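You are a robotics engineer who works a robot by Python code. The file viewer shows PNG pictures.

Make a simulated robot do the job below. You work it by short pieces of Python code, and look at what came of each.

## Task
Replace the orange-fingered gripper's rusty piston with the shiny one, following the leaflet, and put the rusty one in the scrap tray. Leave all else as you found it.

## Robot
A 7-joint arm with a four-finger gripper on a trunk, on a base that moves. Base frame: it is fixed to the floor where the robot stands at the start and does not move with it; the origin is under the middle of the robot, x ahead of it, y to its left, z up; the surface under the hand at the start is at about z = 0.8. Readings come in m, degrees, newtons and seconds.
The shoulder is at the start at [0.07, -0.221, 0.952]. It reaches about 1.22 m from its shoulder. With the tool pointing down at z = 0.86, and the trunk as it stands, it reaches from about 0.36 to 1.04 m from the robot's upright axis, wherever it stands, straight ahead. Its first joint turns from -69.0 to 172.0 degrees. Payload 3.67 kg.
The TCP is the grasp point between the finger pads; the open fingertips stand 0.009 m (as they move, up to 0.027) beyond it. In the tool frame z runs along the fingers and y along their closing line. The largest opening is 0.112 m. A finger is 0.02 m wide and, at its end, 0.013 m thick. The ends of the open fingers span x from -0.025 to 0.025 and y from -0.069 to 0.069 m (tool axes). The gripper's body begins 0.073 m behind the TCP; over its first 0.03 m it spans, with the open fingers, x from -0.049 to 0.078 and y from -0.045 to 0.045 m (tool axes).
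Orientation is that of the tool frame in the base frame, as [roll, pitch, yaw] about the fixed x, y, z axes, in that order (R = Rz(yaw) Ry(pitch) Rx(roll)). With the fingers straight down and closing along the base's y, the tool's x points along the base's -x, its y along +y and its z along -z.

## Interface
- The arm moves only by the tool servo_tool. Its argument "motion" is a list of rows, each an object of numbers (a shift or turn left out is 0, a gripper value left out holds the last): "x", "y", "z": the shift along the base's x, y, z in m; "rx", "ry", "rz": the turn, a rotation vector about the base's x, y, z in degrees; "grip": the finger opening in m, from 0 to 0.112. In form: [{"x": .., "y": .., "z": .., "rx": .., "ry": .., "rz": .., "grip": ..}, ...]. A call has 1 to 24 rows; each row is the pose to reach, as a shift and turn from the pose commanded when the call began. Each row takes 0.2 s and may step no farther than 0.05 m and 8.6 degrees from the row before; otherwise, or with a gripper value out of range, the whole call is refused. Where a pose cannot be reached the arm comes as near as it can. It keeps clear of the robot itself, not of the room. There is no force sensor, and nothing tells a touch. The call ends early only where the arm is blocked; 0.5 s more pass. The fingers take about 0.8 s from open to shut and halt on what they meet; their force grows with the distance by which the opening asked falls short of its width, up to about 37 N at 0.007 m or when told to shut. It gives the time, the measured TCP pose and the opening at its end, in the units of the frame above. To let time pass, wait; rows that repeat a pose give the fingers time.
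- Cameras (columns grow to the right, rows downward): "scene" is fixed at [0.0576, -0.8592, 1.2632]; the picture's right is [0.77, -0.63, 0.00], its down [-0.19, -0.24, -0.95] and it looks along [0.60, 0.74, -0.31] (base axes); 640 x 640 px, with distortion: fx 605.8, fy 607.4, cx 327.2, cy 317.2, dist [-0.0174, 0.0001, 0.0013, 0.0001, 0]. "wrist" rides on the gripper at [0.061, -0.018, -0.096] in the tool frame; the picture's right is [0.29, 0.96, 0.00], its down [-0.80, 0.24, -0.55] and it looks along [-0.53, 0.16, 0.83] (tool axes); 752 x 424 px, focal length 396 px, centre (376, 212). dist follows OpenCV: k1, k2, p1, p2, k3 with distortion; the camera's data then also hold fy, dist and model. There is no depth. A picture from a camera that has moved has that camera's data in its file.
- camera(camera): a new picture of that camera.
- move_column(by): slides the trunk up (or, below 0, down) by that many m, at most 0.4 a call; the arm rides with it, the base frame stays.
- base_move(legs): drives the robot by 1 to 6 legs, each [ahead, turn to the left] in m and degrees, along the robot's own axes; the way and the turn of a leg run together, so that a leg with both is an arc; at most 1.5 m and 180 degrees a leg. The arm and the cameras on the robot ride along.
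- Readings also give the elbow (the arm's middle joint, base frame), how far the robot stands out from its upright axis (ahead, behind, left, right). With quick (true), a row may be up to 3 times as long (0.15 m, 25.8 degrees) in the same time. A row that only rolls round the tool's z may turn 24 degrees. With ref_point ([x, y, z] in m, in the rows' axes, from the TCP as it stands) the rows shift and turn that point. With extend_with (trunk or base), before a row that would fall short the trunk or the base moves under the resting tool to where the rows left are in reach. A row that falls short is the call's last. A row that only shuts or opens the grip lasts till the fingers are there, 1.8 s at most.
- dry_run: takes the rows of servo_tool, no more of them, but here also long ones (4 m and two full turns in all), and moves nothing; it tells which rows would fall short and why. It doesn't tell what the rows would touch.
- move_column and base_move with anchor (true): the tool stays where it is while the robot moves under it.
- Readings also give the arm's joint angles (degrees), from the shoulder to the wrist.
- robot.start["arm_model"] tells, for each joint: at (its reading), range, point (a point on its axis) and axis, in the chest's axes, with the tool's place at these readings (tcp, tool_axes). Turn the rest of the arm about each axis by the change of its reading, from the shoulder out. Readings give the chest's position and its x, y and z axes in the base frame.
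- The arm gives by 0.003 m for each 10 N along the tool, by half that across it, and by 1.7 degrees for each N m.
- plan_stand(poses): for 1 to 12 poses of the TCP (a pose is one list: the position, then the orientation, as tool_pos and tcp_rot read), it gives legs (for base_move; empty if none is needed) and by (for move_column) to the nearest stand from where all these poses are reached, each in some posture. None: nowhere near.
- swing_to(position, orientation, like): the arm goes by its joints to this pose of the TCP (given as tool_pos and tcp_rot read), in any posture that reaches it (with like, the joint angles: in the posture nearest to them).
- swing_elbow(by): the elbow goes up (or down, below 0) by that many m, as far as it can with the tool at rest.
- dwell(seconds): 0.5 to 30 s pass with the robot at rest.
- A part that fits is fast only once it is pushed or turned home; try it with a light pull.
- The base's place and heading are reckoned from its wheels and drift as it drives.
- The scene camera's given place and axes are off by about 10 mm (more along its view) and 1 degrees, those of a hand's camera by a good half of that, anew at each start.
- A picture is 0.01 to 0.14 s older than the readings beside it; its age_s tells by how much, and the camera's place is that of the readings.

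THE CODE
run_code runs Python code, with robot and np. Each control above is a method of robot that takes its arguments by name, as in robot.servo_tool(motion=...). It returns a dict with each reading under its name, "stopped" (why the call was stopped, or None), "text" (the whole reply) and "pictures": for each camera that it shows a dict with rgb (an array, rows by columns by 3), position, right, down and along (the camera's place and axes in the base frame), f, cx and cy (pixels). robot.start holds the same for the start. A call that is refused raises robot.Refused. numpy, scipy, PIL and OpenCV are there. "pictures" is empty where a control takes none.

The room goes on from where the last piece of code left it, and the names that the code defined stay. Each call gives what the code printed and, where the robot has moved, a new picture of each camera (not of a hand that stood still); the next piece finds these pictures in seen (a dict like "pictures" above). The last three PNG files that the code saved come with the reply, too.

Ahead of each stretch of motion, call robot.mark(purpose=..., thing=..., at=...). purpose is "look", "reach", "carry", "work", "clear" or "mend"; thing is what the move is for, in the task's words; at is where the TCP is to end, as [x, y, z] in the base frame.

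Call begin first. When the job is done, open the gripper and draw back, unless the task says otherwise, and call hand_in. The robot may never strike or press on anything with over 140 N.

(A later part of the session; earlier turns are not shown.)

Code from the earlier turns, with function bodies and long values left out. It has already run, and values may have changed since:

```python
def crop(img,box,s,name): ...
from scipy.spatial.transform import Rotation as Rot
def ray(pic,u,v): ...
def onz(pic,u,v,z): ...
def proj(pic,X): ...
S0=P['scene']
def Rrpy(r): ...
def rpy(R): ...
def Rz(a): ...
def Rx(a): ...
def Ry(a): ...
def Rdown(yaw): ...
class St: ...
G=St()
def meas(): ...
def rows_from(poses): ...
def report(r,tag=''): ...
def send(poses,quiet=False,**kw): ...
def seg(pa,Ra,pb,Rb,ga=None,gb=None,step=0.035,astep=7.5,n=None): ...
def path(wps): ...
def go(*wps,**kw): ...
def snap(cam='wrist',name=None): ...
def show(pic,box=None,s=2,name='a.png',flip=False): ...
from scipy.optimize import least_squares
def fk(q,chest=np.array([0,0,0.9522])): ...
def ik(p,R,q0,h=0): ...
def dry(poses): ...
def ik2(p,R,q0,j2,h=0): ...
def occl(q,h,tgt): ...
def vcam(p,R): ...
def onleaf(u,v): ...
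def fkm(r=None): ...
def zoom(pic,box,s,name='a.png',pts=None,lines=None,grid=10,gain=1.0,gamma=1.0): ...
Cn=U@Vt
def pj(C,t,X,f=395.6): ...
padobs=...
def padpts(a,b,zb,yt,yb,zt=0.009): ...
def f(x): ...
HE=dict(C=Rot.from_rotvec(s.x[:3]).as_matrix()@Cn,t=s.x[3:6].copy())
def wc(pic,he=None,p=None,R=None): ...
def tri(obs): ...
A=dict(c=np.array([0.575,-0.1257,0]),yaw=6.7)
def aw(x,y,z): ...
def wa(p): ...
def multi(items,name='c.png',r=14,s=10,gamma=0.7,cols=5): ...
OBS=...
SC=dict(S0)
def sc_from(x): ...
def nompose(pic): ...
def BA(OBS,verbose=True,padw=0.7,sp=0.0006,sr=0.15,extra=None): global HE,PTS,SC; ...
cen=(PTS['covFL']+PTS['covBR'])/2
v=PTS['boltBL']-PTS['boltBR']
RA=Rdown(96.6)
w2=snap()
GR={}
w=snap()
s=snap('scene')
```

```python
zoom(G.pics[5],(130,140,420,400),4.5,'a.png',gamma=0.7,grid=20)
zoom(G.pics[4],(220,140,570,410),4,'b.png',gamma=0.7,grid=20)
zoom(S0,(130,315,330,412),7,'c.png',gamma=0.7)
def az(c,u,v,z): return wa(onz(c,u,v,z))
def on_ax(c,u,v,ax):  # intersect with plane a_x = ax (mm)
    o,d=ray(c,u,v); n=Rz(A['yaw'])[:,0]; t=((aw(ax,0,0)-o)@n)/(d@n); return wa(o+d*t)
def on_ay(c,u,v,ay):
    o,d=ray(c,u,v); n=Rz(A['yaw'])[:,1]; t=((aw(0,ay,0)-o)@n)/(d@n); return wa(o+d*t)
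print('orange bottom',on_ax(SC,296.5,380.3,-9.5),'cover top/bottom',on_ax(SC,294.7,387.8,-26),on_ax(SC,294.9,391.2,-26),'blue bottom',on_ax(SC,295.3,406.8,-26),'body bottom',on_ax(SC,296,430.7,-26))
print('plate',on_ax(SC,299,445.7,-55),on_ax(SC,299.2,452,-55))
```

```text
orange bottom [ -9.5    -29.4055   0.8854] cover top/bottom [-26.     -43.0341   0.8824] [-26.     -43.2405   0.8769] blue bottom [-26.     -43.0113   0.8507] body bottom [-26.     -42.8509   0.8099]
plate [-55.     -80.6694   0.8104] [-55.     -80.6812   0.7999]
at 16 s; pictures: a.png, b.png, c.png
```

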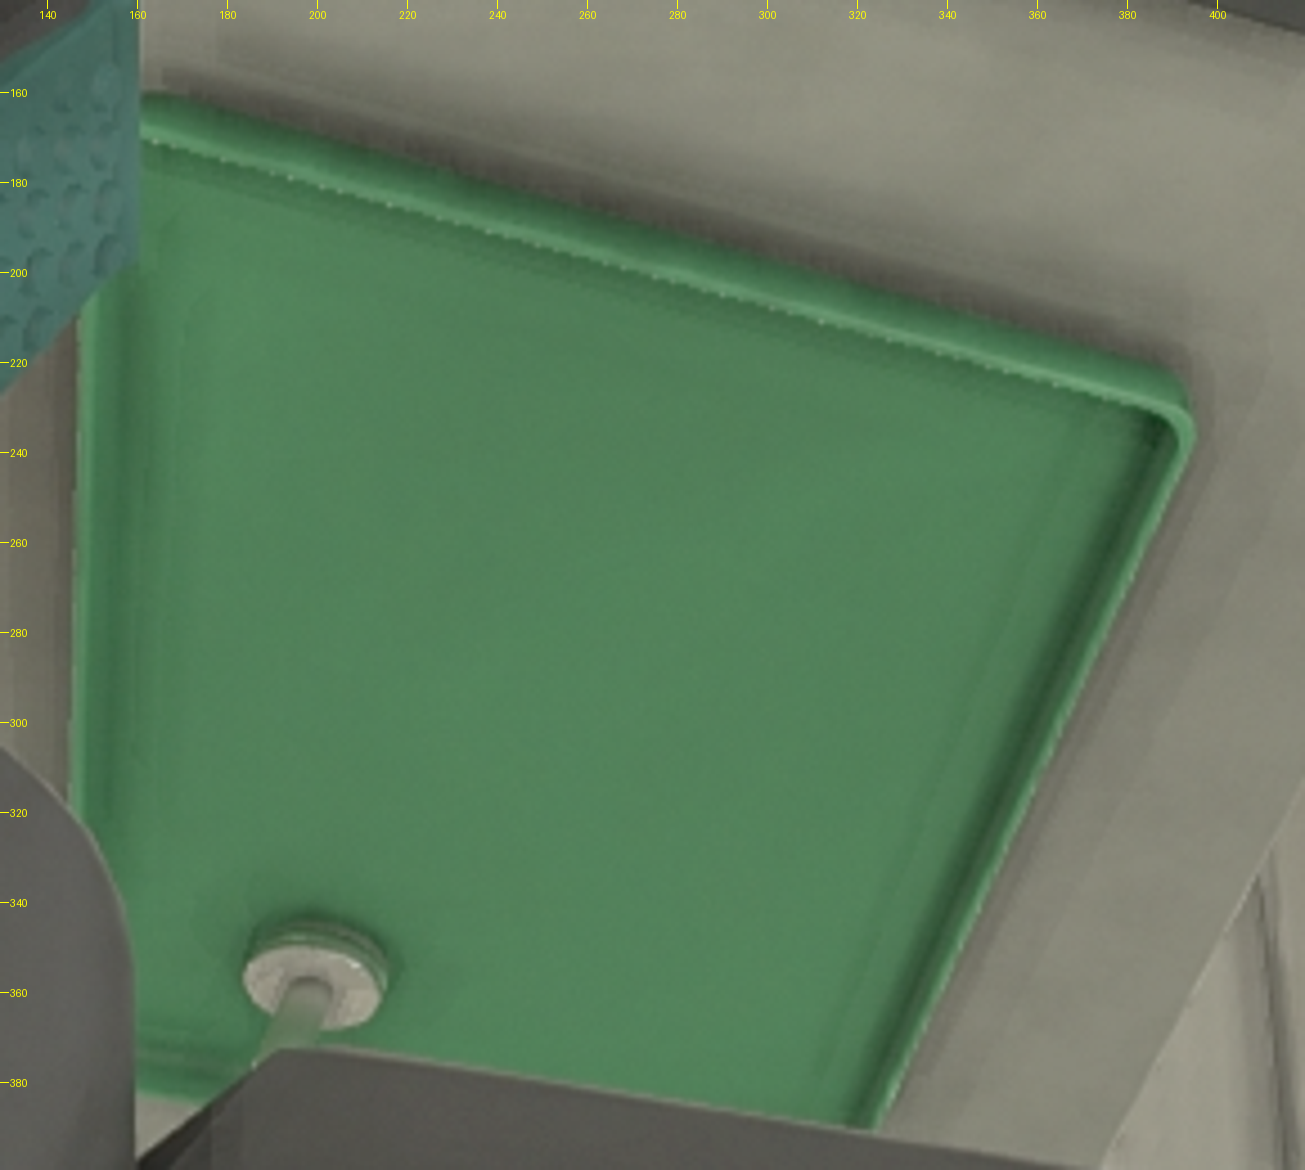

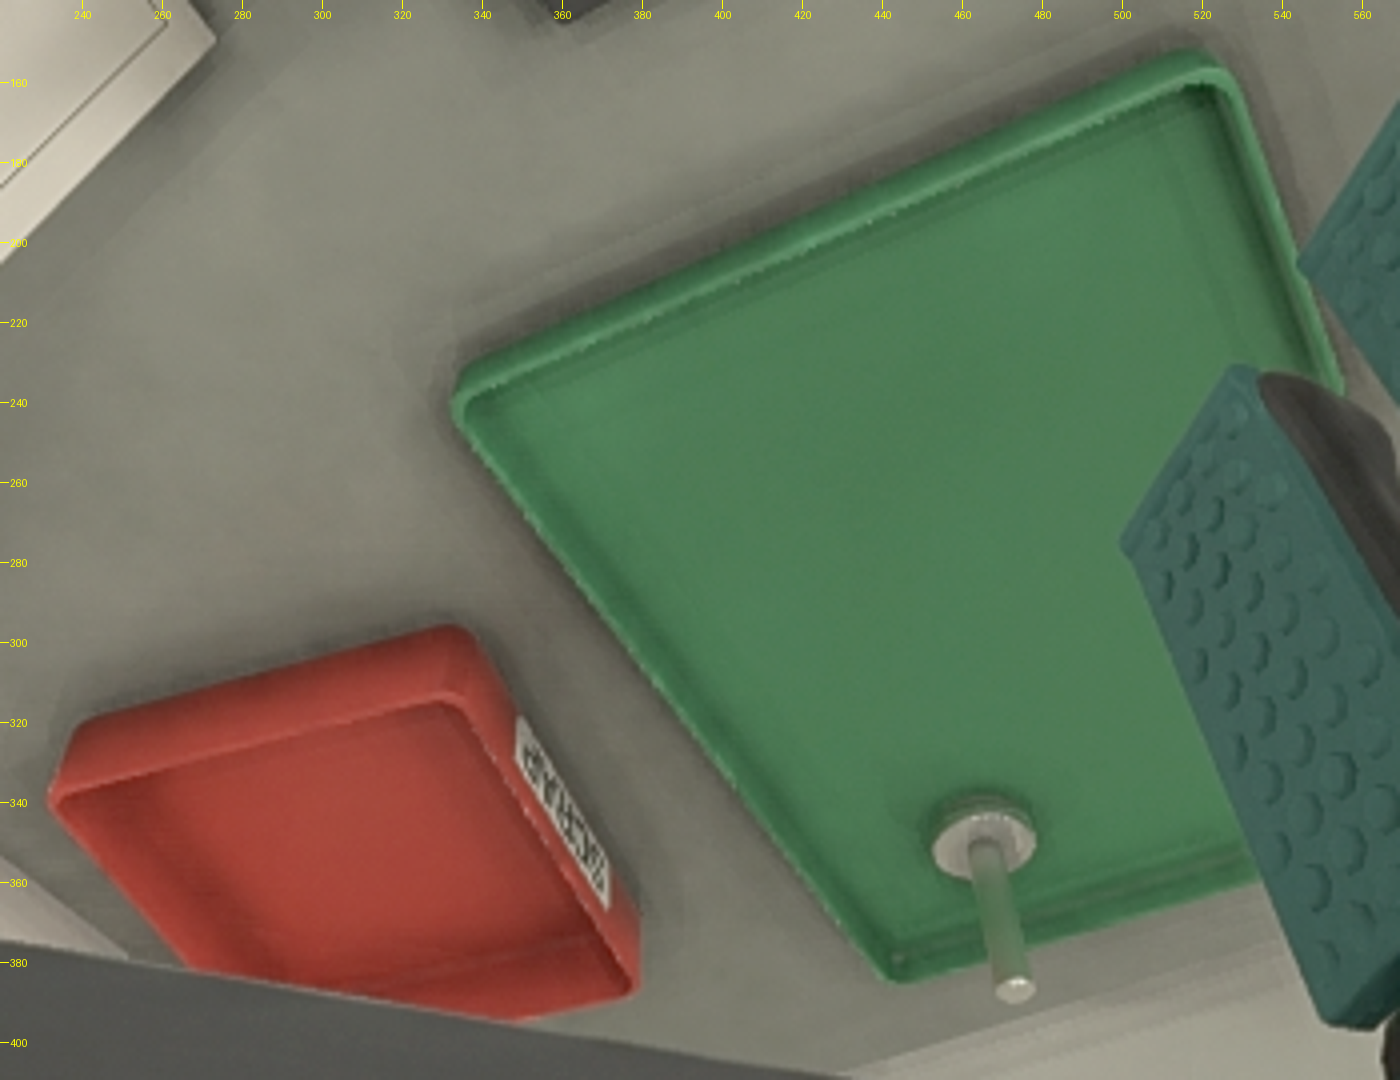

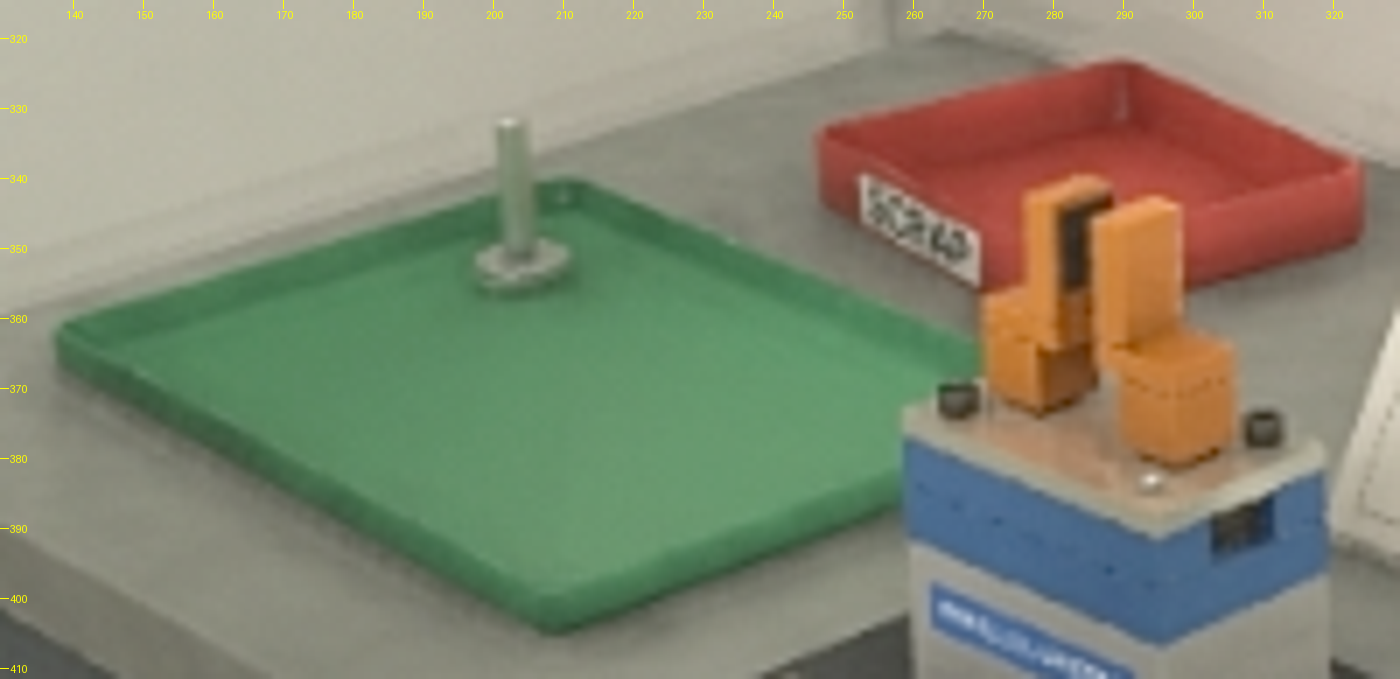

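```python
OBS['pisdisc']={4:(465.3,350.8),5:(199.2,358.8),'S':(204,351.5)}
OBS['trayNF']={4:(525.5,158.5),5:(393,231.5),'S':(208.7,399.3)}
OBS['trayFB']={4:(442,384.5),'S':(210.3,340)}
OBS['trayNB']={4:(333.5,240),2:(527,190.5)}
OBS['scrapFF']={4:(378,386.5),'S':(246.5,333.5)}
OBS['scrapNB']={4:(232.5,339),'S':(324,338.5)}
s_=BA(OBS,verbose=False)
for n in ('pisdisc','pistop','trayNF','trayFB','trayNB','scrapFF','scrapNB','lab1','lab2','covFL','covBL','covBR','screwA','screwB'): print(n,wa(PTS[n]),{k:np.round(proj(SC if k=='S' else wc(G.pics[k]),PTS[n])[0]-v,1).tolist() for k,v in OBS[n].items()})
print(az(SC,137.5,361.5,0.811),az(wc(G.pics[4]),332,313,0.825))
pd=PTS['pisdisc']
c5=wc(G.pics[5]); print(az(c5,183.5,357,pd[2])-az(c5,215.3,360.5,pd[2]))
c4=wc(G.pics[4]); print(az(c4,468.3,387.3,0.85)-az(c4,478.3,386.3,0.85))
```

```text
HE [-0.4739 -0.4298  0.0694] [ 0.0538 -0.0129 -0.0921] SC [ 0.6261  0.5656 -0.0963] [ 0.0002 -0.0022  0.0012] cost 39.29793035647741 93
pisdisc [ 82.1398 358.5895   0.8078] {4: [0.2, 0.0], 5: [-0.1, -0.2], 'S': [0.0, -0.2]}
pistop [ 82.875  359.7895   0.8513] {4: [-0.1, -0.1], 'S': [-0.3, -0.3]}
trayNF [-53.1117 153.535    0.8093] {4: [-1.3, -0.8], 5: [0.1, 1.7], 'S': [-0.8, 0.0]}
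trayFB [133.2634 406.4583   0.8073] {4: [0.1, 0.1], 'S': [0.3, 0.2]}
trayNB [125.0756 149.0253   0.8063] {4: [-0.5, 0.4], 2: [0.1, -0.8]}
scrapFF [194.2777 353.0732   0.8194] {4: [0.1, 0.0], 'S': [0.3, 0.1]}
scrapNB [281.9162 196.9775   0.8216] {4: [-0.0, 0.0], 'S': [-0.0, 0.0]}
lab1 [-89.1251  86.246    0.797 ] {4: [0.1, 0.0], 5: [-0.1, -0.0], 'S': [0.3, 0.1]}
lab2 [-106.2839   85.9961    0.7969] {4: [0.0, 0.6], 5: [0.5, -0.2], 'S': [0.3, 0.3]}
covFL [-26.1154  43.1102   0.8821] {2: [-0.2, -0.2], 4: [-0.2, -0.1], 5: [-0.1, 0.3], 'S': [0.1, 0.0]}
covBL [26.2088 43.6608  0.8815] {2: [-0.1, 0.1], 4: [0.2, 0.2], 5: [0.0, -0.1]}
covBR [ 26.3455 -43.1022   0.8814] {2: [0.0, -0.0], 'S': [0.2, -0.1]}
screwA [-17.5968  32.5005   0.887 ] {2: [0.6, 0.3], 4: [0.4, 0.1], 5: [0.1, -0.7], 'S': [0.1, -0.1]}
screwB [ 17.6655 -31.8528   0.8871] {2: [0.0, -0.0], 'S': [0.0, -0.0]}
[-47.6382 404.7719   0.811 ] [166.7399 213.1868   0.825 ]
[30.5017  3.123   0.    ]
[ 9.8614 -3.6499  0.    ]
at 16 s; pictures: none, as the robot has not moved
```

```python
print('table left edge',az(SC,130,358.5,0.797),az(SC,265,319.3,0.797),az(SC,97,373,0.797),az(SC,521,612,0.797))
print('wall foot',az(SC,200,622,0.0),az(SC,250,592,0.0),az(SC,300,600,0),az(SC,340,630,0))
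for ax in (330,350,370,390): print(ax,on_ax(SC,256.5,320,ax),on_ax(SC,246,100,ax))
zoom(S0,(80,480,400,640),4,'a.png',gamma=0.7,grid=20)
r=dry([(aw(0,35,0.96),RA,None),(aw(-12,365,0.93),RA,None),(aw(-12,365,0.834),RA,None)])
```

```text
table left edge [-32.7417 465.6606   0.797 ] [334.1752 456.5176   0.797 ] [-117.5757  442.7989    0.797 ] [-116.5439 -467.9851    0.797 ]
wall foot [ 83.891  487.4373   0.    ] [245.9967 475.3477   0.    ] [322.684  349.2235   0.    ] [321.8263 195.6874   0.    ]
330 [330.     485.4714   0.7899] [330.     482.5259   1.3192]
350 [350.     510.4411   0.7797] [350.     507.4321   1.3204]
370 [370.     535.4108   0.7695] [370.     532.3382   1.3216]
390 [390.     560.3805   0.7592] [390.     557.2443   1.3228]
every row is in reach
at 16 s; pictures: scene, wrist, a.png
```

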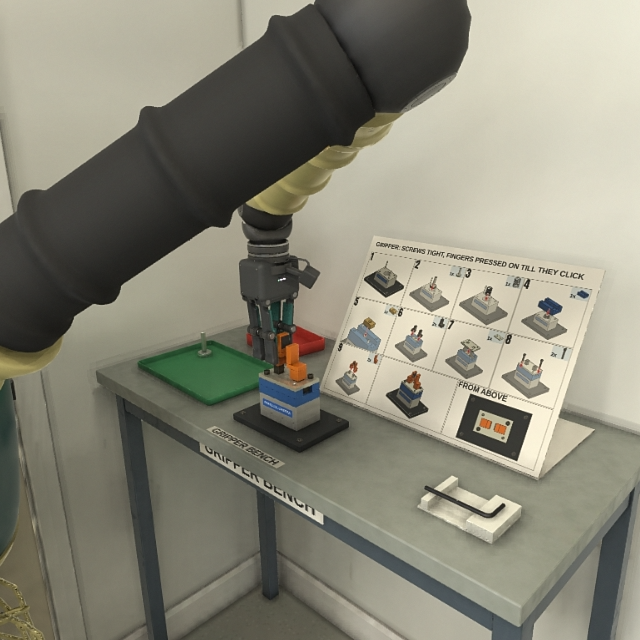

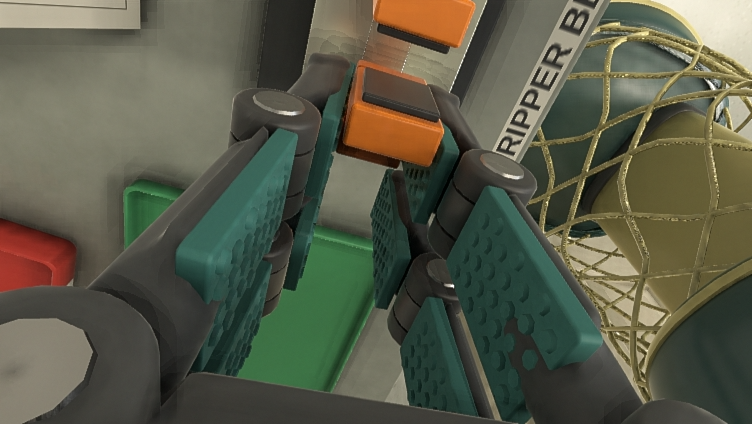

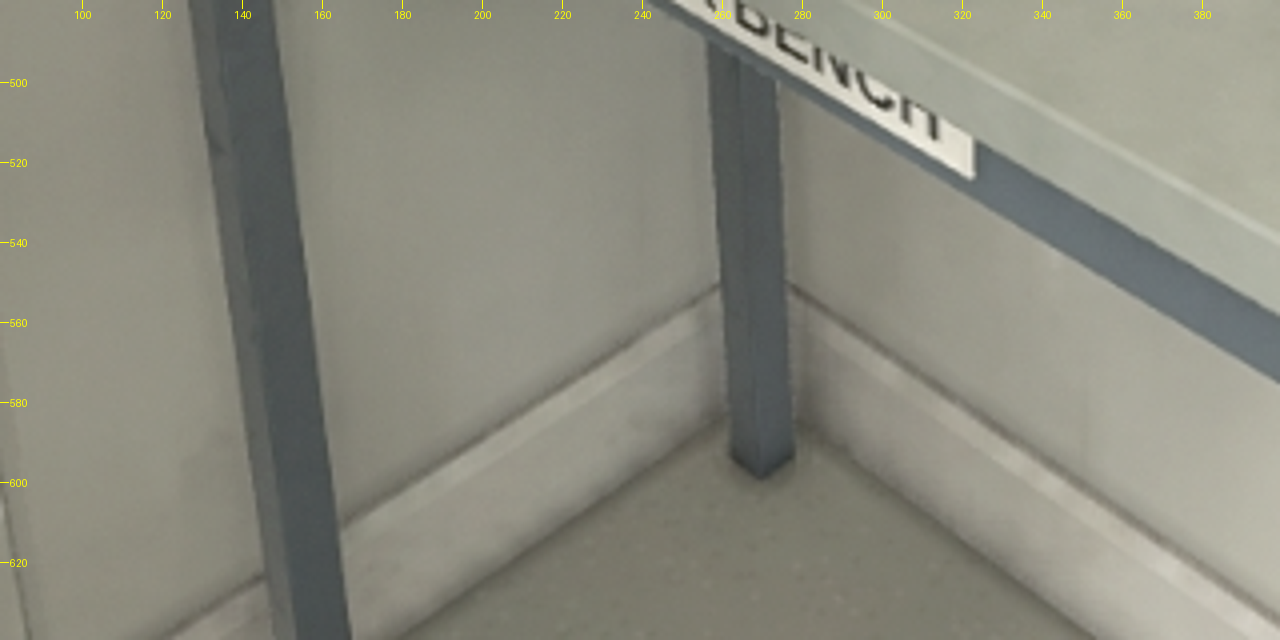

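```python
PL={}
tp=aw(-12,365,0.8325)
robot.mark(purpose='carry',thing='left orange finger to the green tray',at=tp.tolist())
go(dict(p=aw(0,35,0.953),step=0.012),dict(p=aw(-3,90,0.96)),dict(p=aw(-12,330,0.90),step=0.045),dict(p=aw(-12,365,0.865),step=0.025),dict(p=aw(-12,365,0.8425),step=0.012))
w=snap()
go(dict(p=tp,step=0.004))
w2=snap(); s=snap('scene')
show(w,None,1.5,'a.png'); show(w2,None,1.5,'b.png'); zoom(s,(120,290,240,400),8,'c.png',gamma=0.7)
print(fkm()[0],G.p)
```

```text
t 19.2 pos [0.5184 0.2345 0.8415] err(mm) [-0.9 -0.6 -1. ] roterr [ 0.  -0.1  0.1] open 0.0193 J [122.7, -1.6, 62.3, 109.2, -63.1, -56.0, -2.5] 
pic 11 wrist
 t 20.0 pos [0.5185 0.2347 0.8345] err(mm) [-0.8 -0.4  2. ] roterr [-0.1 -0.1  0.1] open 0.0193 J [122.5, -2.1, 61.8, 109.2, -63.4, -55.4, -2.2] 
pic 12 wrist
pic 13 scene
[0.5185 0.235  0.8363] [0.5193 0.2351 0.8325]
at 20 s; pictures: scene, wrist, a.png, b.png, c.png
```

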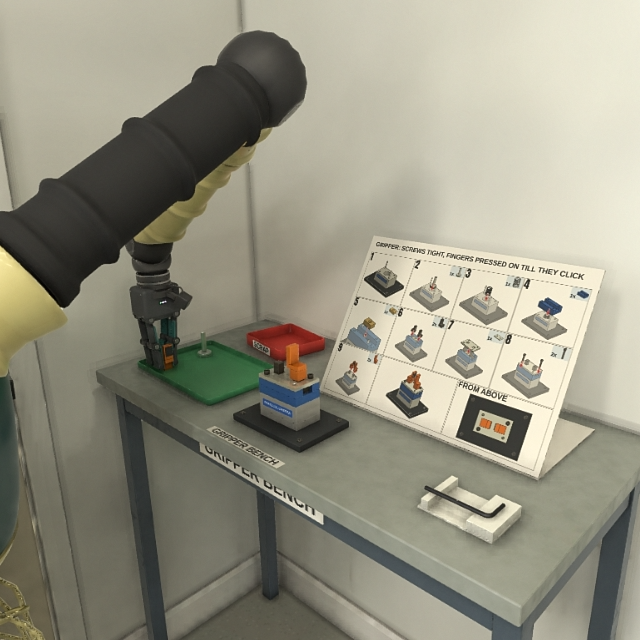

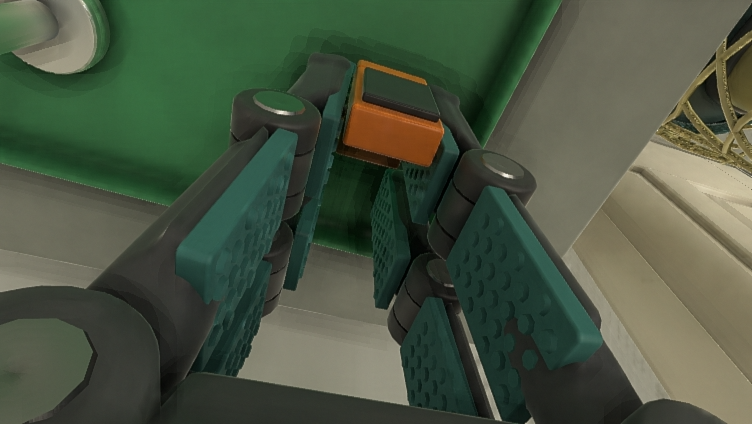

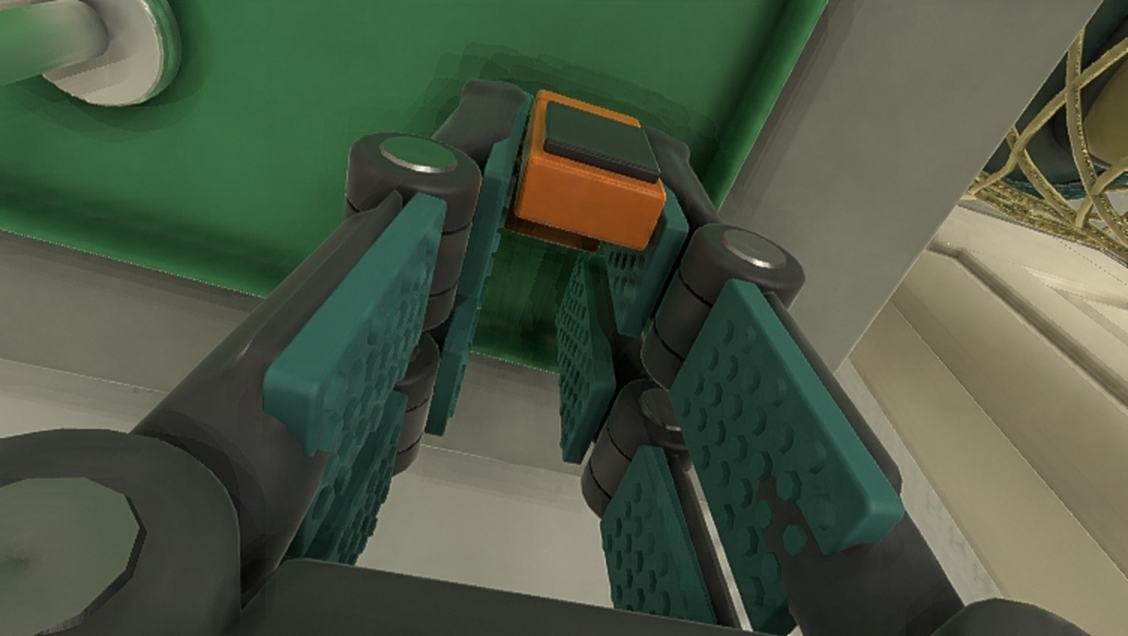

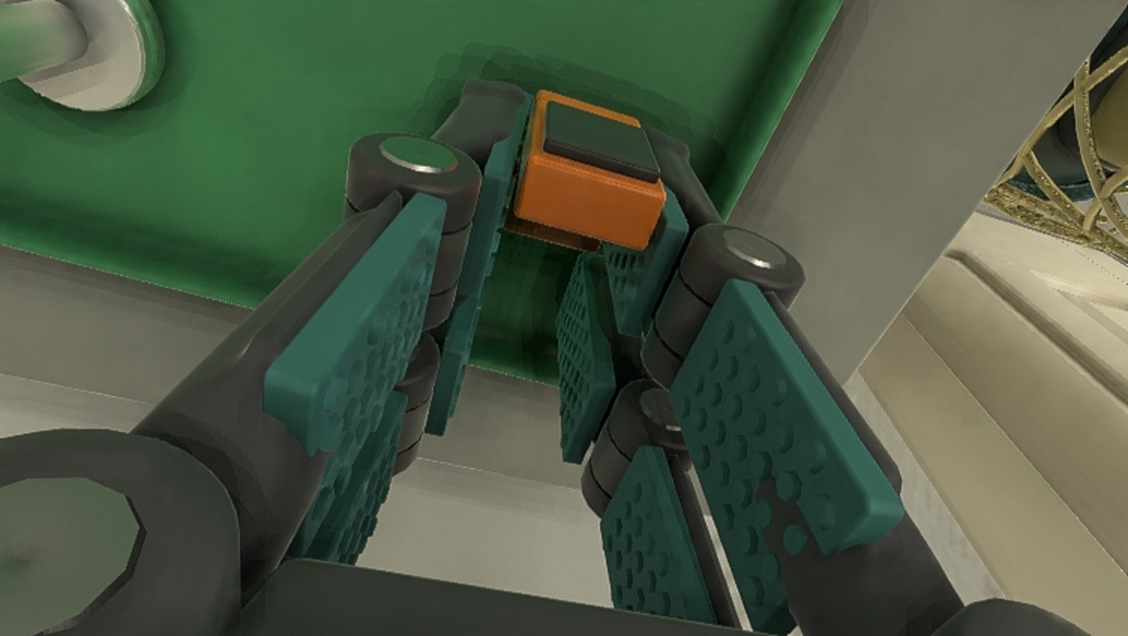

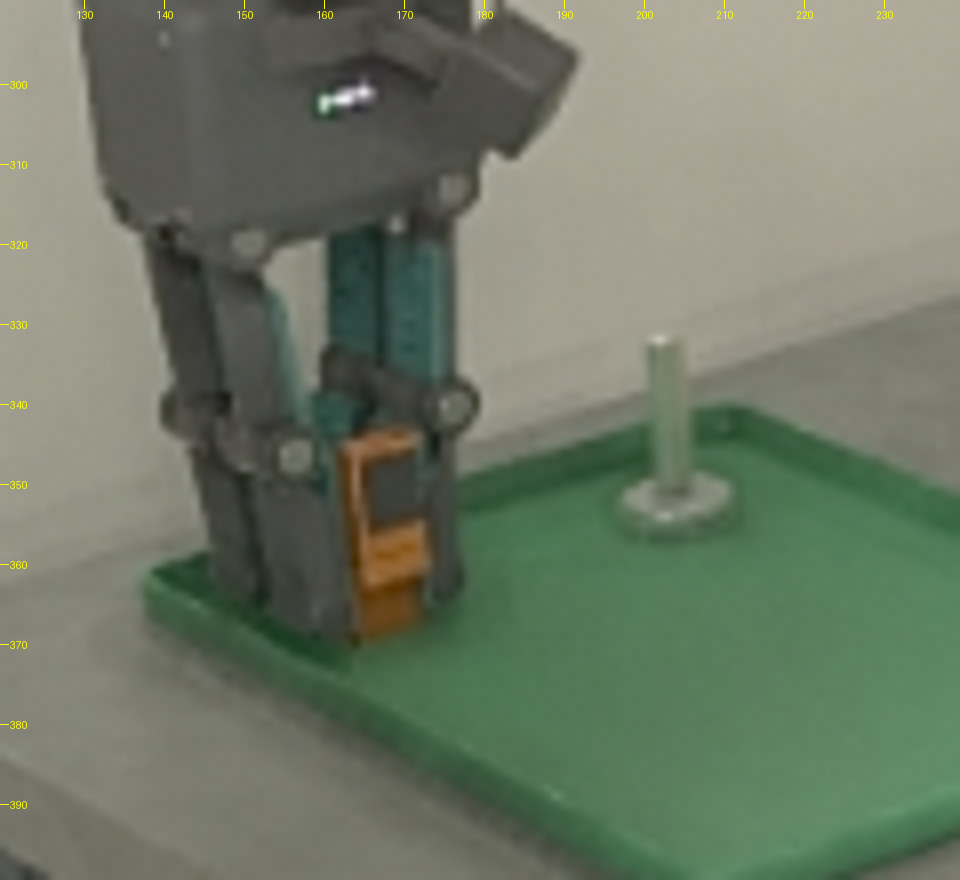

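```python
for p,R,g,r in G.log:
    a,b=fkm(r); print(np.round((a-p)*1000,1),np.round((np.array(r['tool_pos'])-p)*1000,1),np.round(Rot.from_matrix(b@R.T).as_rotvec(degrees=True),2),r['chest position'])
PL['oL']=(aw(-12,365,0.835),RA)
robot.mark(purpose='clear',thing='left orange finger',at=aw(-12,365,0.90).tolist())
go(dict(p=PL['oL'][0],n=1),dict(g=0.036,n=1),quiet=True)
w=snap()
go(dict(p=aw(-12,365,0.895),step=0.02),quiet=True)
w2=snap()
robot.mark(purpose='reach',thing='right orange finger',at=aw(0,-35,0.919).tolist())
go(dict(p=aw(-8,250,0.965),step=0.045,g=0.04),dict(p=aw(0,20,0.98),step=0.045),dict(p=aw(-0.3,-35,0.972),step=0.03))
w3=snap()
show(w,None,1.5,'a.png'); show(w2,None,1.5,'b.png'); show(w3,None,2,'c.png')
```

```text
[1.2 2.9 3.9] [1.8 3.2 4.9] [-0.39  0.12 -0.02] [0.0005, 0.0004, 0.9518]
[-0.7  0.8 -0.4] [-0.  -0.5 -0.9] [-0.14 -0.21 -0.19] [0.0007, -0.0008, 1.052]
[-0.1 -0.3  1.3] [-0.5 -1.5  0.4] [-0.16 -0.19 -0.06] [-0.0003, -0.0001, 1.0535]
[ 0.3  0.1 -1.2] [-1.   0.1 -0.2] [-0.01 -0.15  0.11] [0.0001, -0.0007, 1.0505]
[-0.6  0.2 -1.5] [-0.9  0.1 -0.7] [-0.03 -0.1   0.1 ] [-0.0, -0.0006, 1.0505]
[-0.1 -0.5 -0.5] [ 0.2 -1.3  0.4] [-0.04 -0.04  0.06] [0.0001, -0.0006, 1.0505]
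[ 0.3 -1.1 -1.8] [-0.9 -0.6 -1. ] [-0.05 -0.15  0.08] [-0.0001, -0.0006, 1.0509]
[-0.8 -0.1  3.8] [-0.8 -0.4  2. ] [-0.12 -0.16  0.1 ] [0.0006, 0.0002, 1.0534]
pic 14 wrist
pic 15 wrist
 t 24.5 pos [ 0.5766 -0.1644  0.972 ] err(mm) [-0.3 -3.5  0. ] roterr [ 0.  -0.2  0.1] open 0.0402 J [135.1, 46.2, 54.9, 125.0, -65.0, -74.2, -30.9] 
pic 16 wrist
at 25 s; pictures: scene, wrist, a.png, b.png, c.png
```

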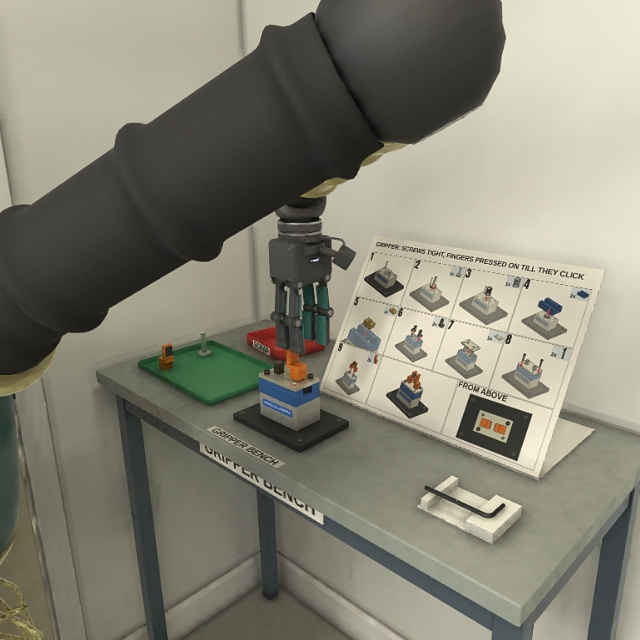

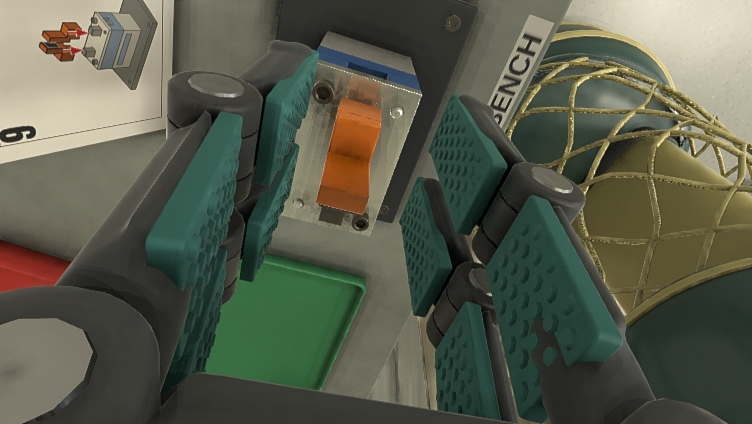

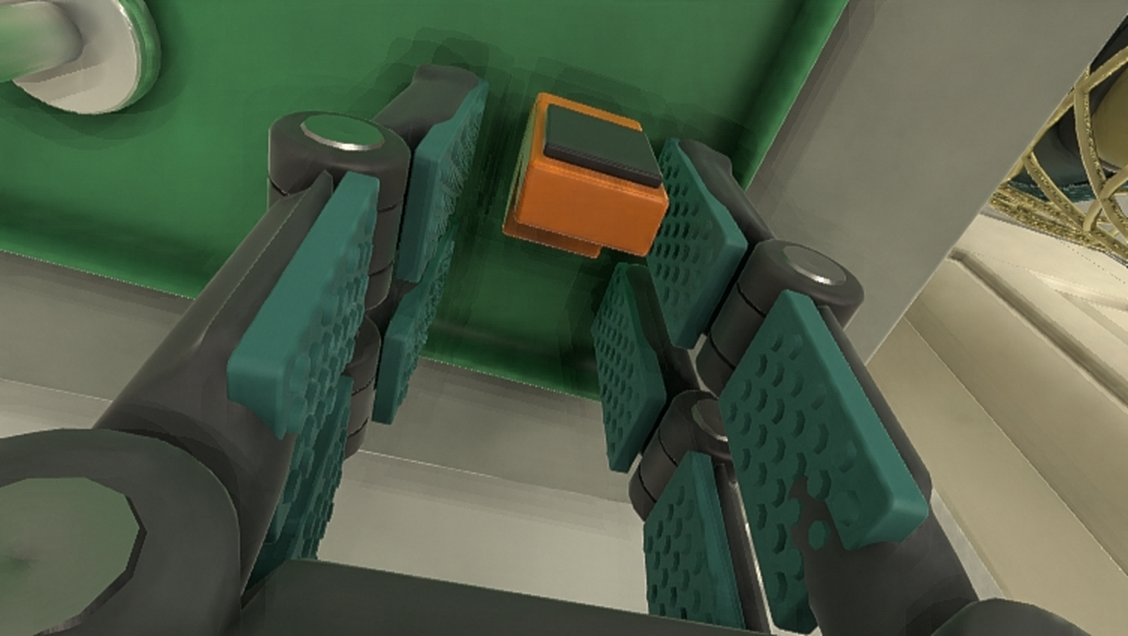

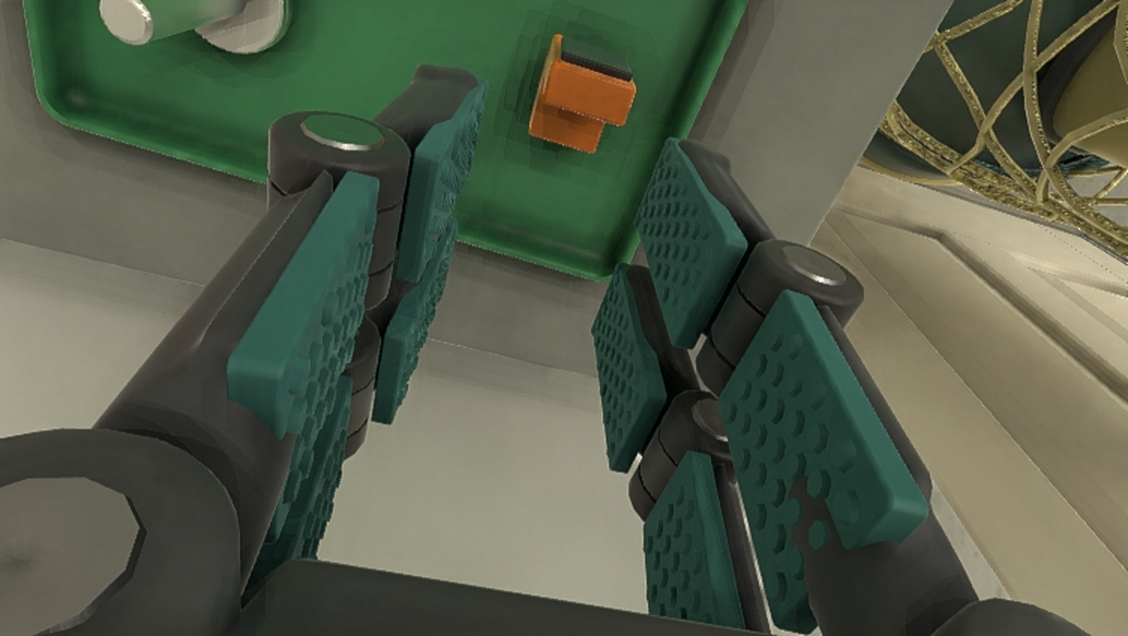

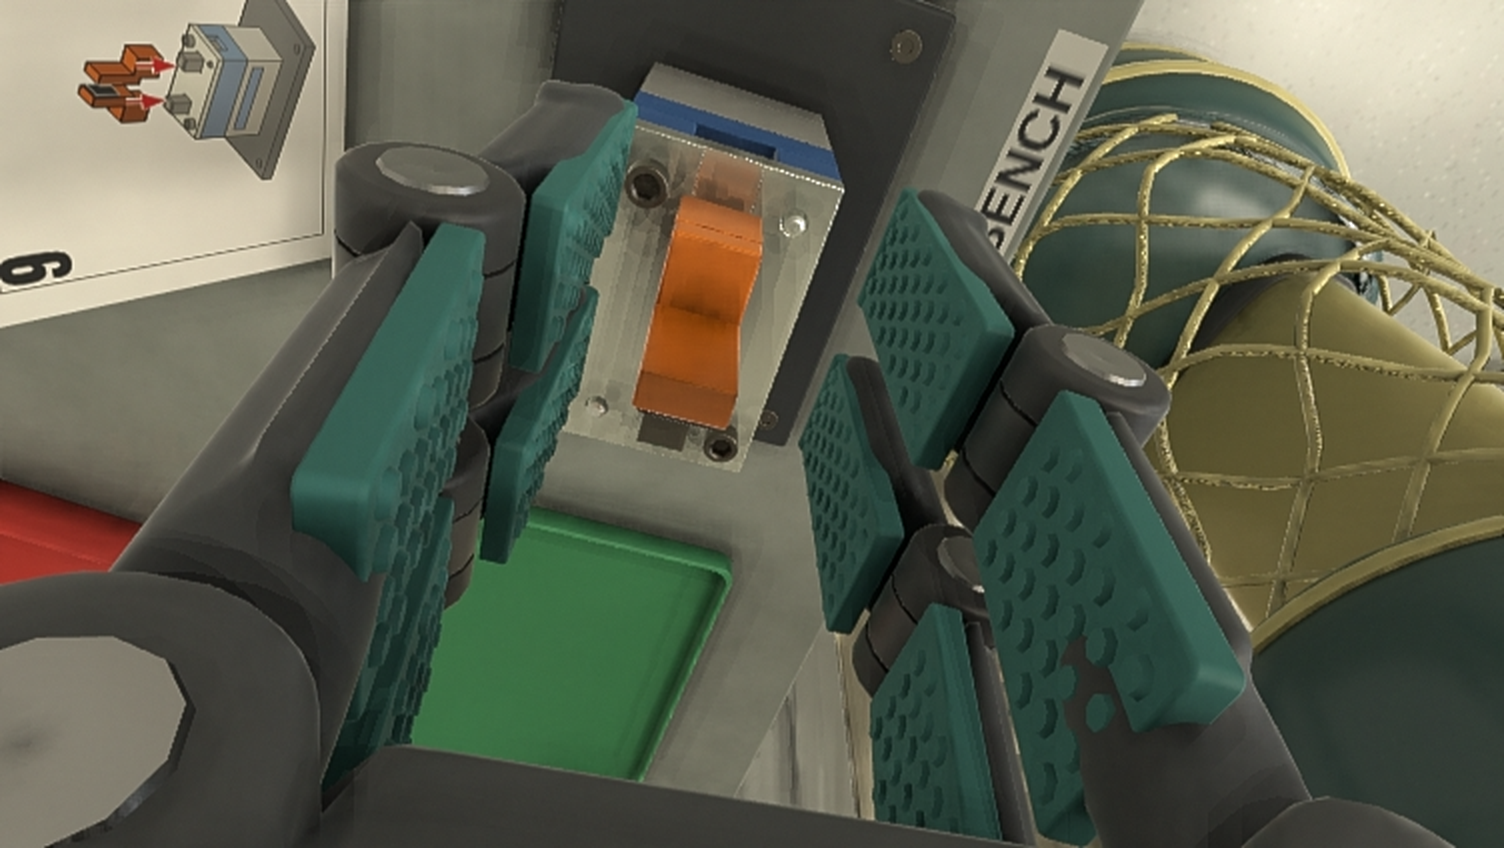

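```python
def fkm(r=None):
    r=r or G.last
    a,b,_=fk(r['joint angles'],np.array([0,0,G.chest])); return a,b
G.chest=1.052
def report(r,tag=''):
    p,R=meas(); a,b=fkm(r); Ra=Rz(-A['yaw'])
    print(tag,'t',r['t'],'cmd',np.round(wa(G.p),4).tolist(),'errMeas',np.round(Ra@(p-G.p)*1000,1),'errFK',np.round(Ra@(a-G.p)*1000,1),'rot',np.round(Ra@Rot.from_matrix(b@G.R.T).as_rotvec(degrees=True),1),'open',r['opening'],'J',r['joint angles'],'chestz',r['chest position'][2],'STOPPED: '+str(r['stopped']) if r['stopped'] else '')
report(G.last)
p16=G.pics[16]; p16b=snap()
print(np.abs(p16['rgb'].astype(float)-p16b['rgb']).mean())
c=wc(p16b)
pts=proj(c,[PTS[n] for n in ('screwA','screwB','dowelL','covFL','boltFL','leafi','plFL')]+[aw(-26.1,-43.1,0.882)])
print(pts)
zoom(p16b,(270,0,490,245),5,'a.png',pts=pts,gamma=0.7)
zoom(p16,(270,0,490,245),5,'b.png',pts=pts,gamma=0.7)
```

```text
t 24.5 cmd [-0.3, -35.0, 0.972] errMeas [-0.7 -3.5  0. ] errFK [-1.4 -3.  -1. ] rot [-0.  -0.2  0.1] open 0.0402 J [135.1, 46.2, 54.9, 125.0, -65.0, -74.2, -30.9] chestz 1.0519 
pic 17 wrist
1.4748500853071056
[[362.8229 218.7159]
 [325.7283  87.0403]
 [299.5441 200.0677]
 [372.258  231.6892]
 [384.7223 205.993 ]
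 [162.5102 112.5651]
 [394.4554 219.2132]
 [425.5834  87.616 ]]
at 25 s; pictures: a.png, b.png
```

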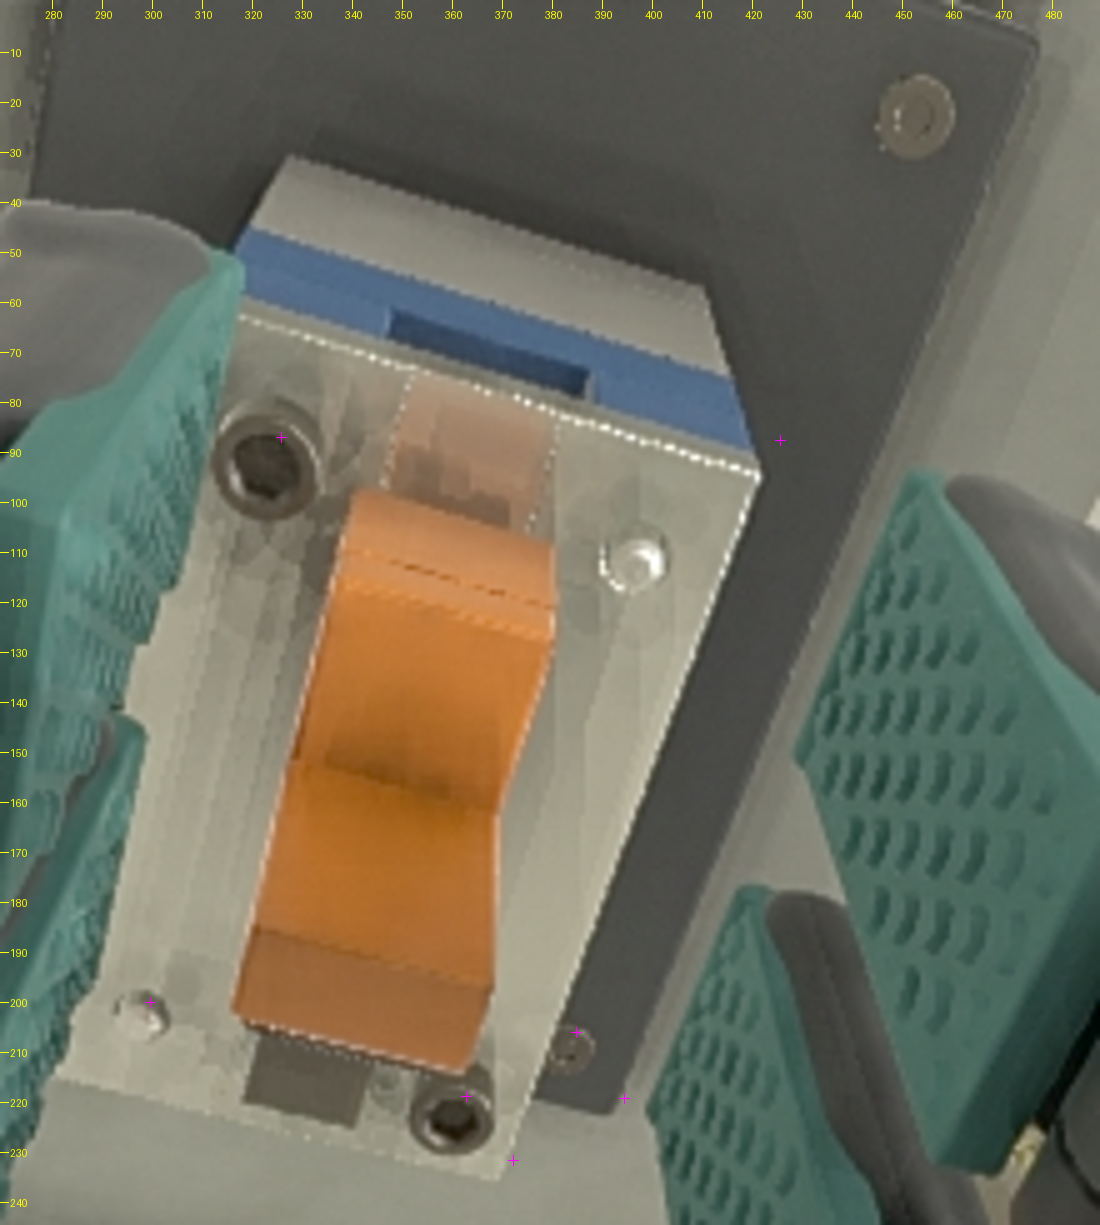

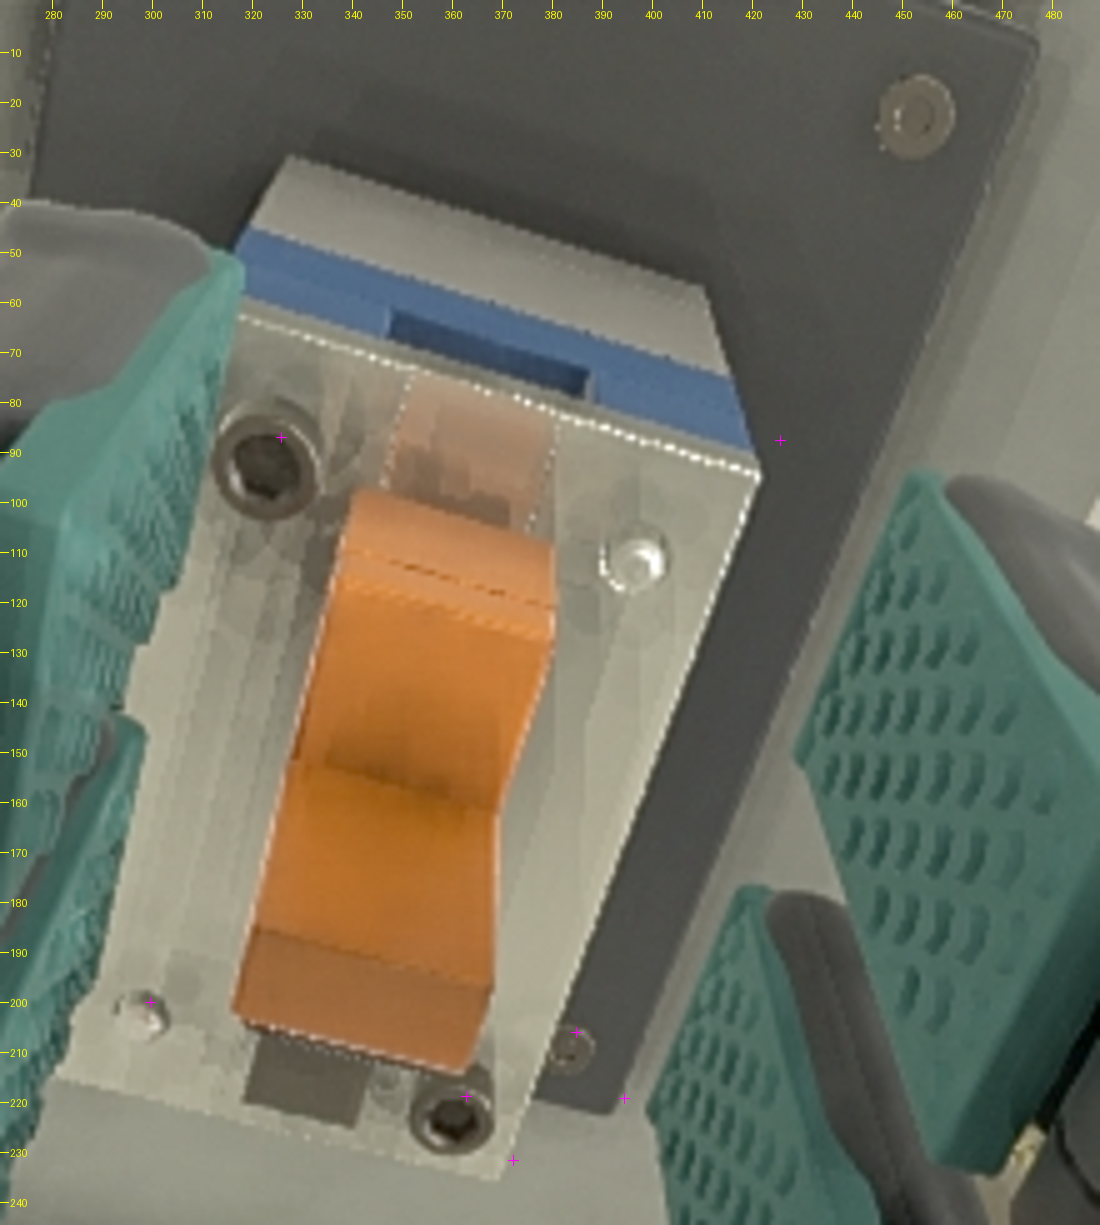

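```python
go(dict(p=aw(0,-35,0.93),step=0.014),dict(p=aw(0,-35,0.919),step=0.006))
w=snap(); c=wc(w)
pts=proj(c,[PTS[n] for n in ('screwA','screwB','dowelL','covFL','boltFL','leafi','plFL','covBR')]+[aw(-26.1,-43.1,0.882)])
zoom(w,(200,0,560,330),3.5,'a.png',pts=pts,gamma=0.7,grid=20)
```

```text
t 26.2 cmd [-0.0, -35.0, 0.919] errMeas [-1.6 -2.1  0.7] errFK [-0.6 -0.3  1.2] rot [-0.1 -0.2  0.1] open 0.0402 J [131.8, 45.3, 52.5, 126.4, -69.6, -70.0, -28.7] chestz 1.0518 
pic 18 wrist
at 26 s; pictures: scene, wrist, a.png
```

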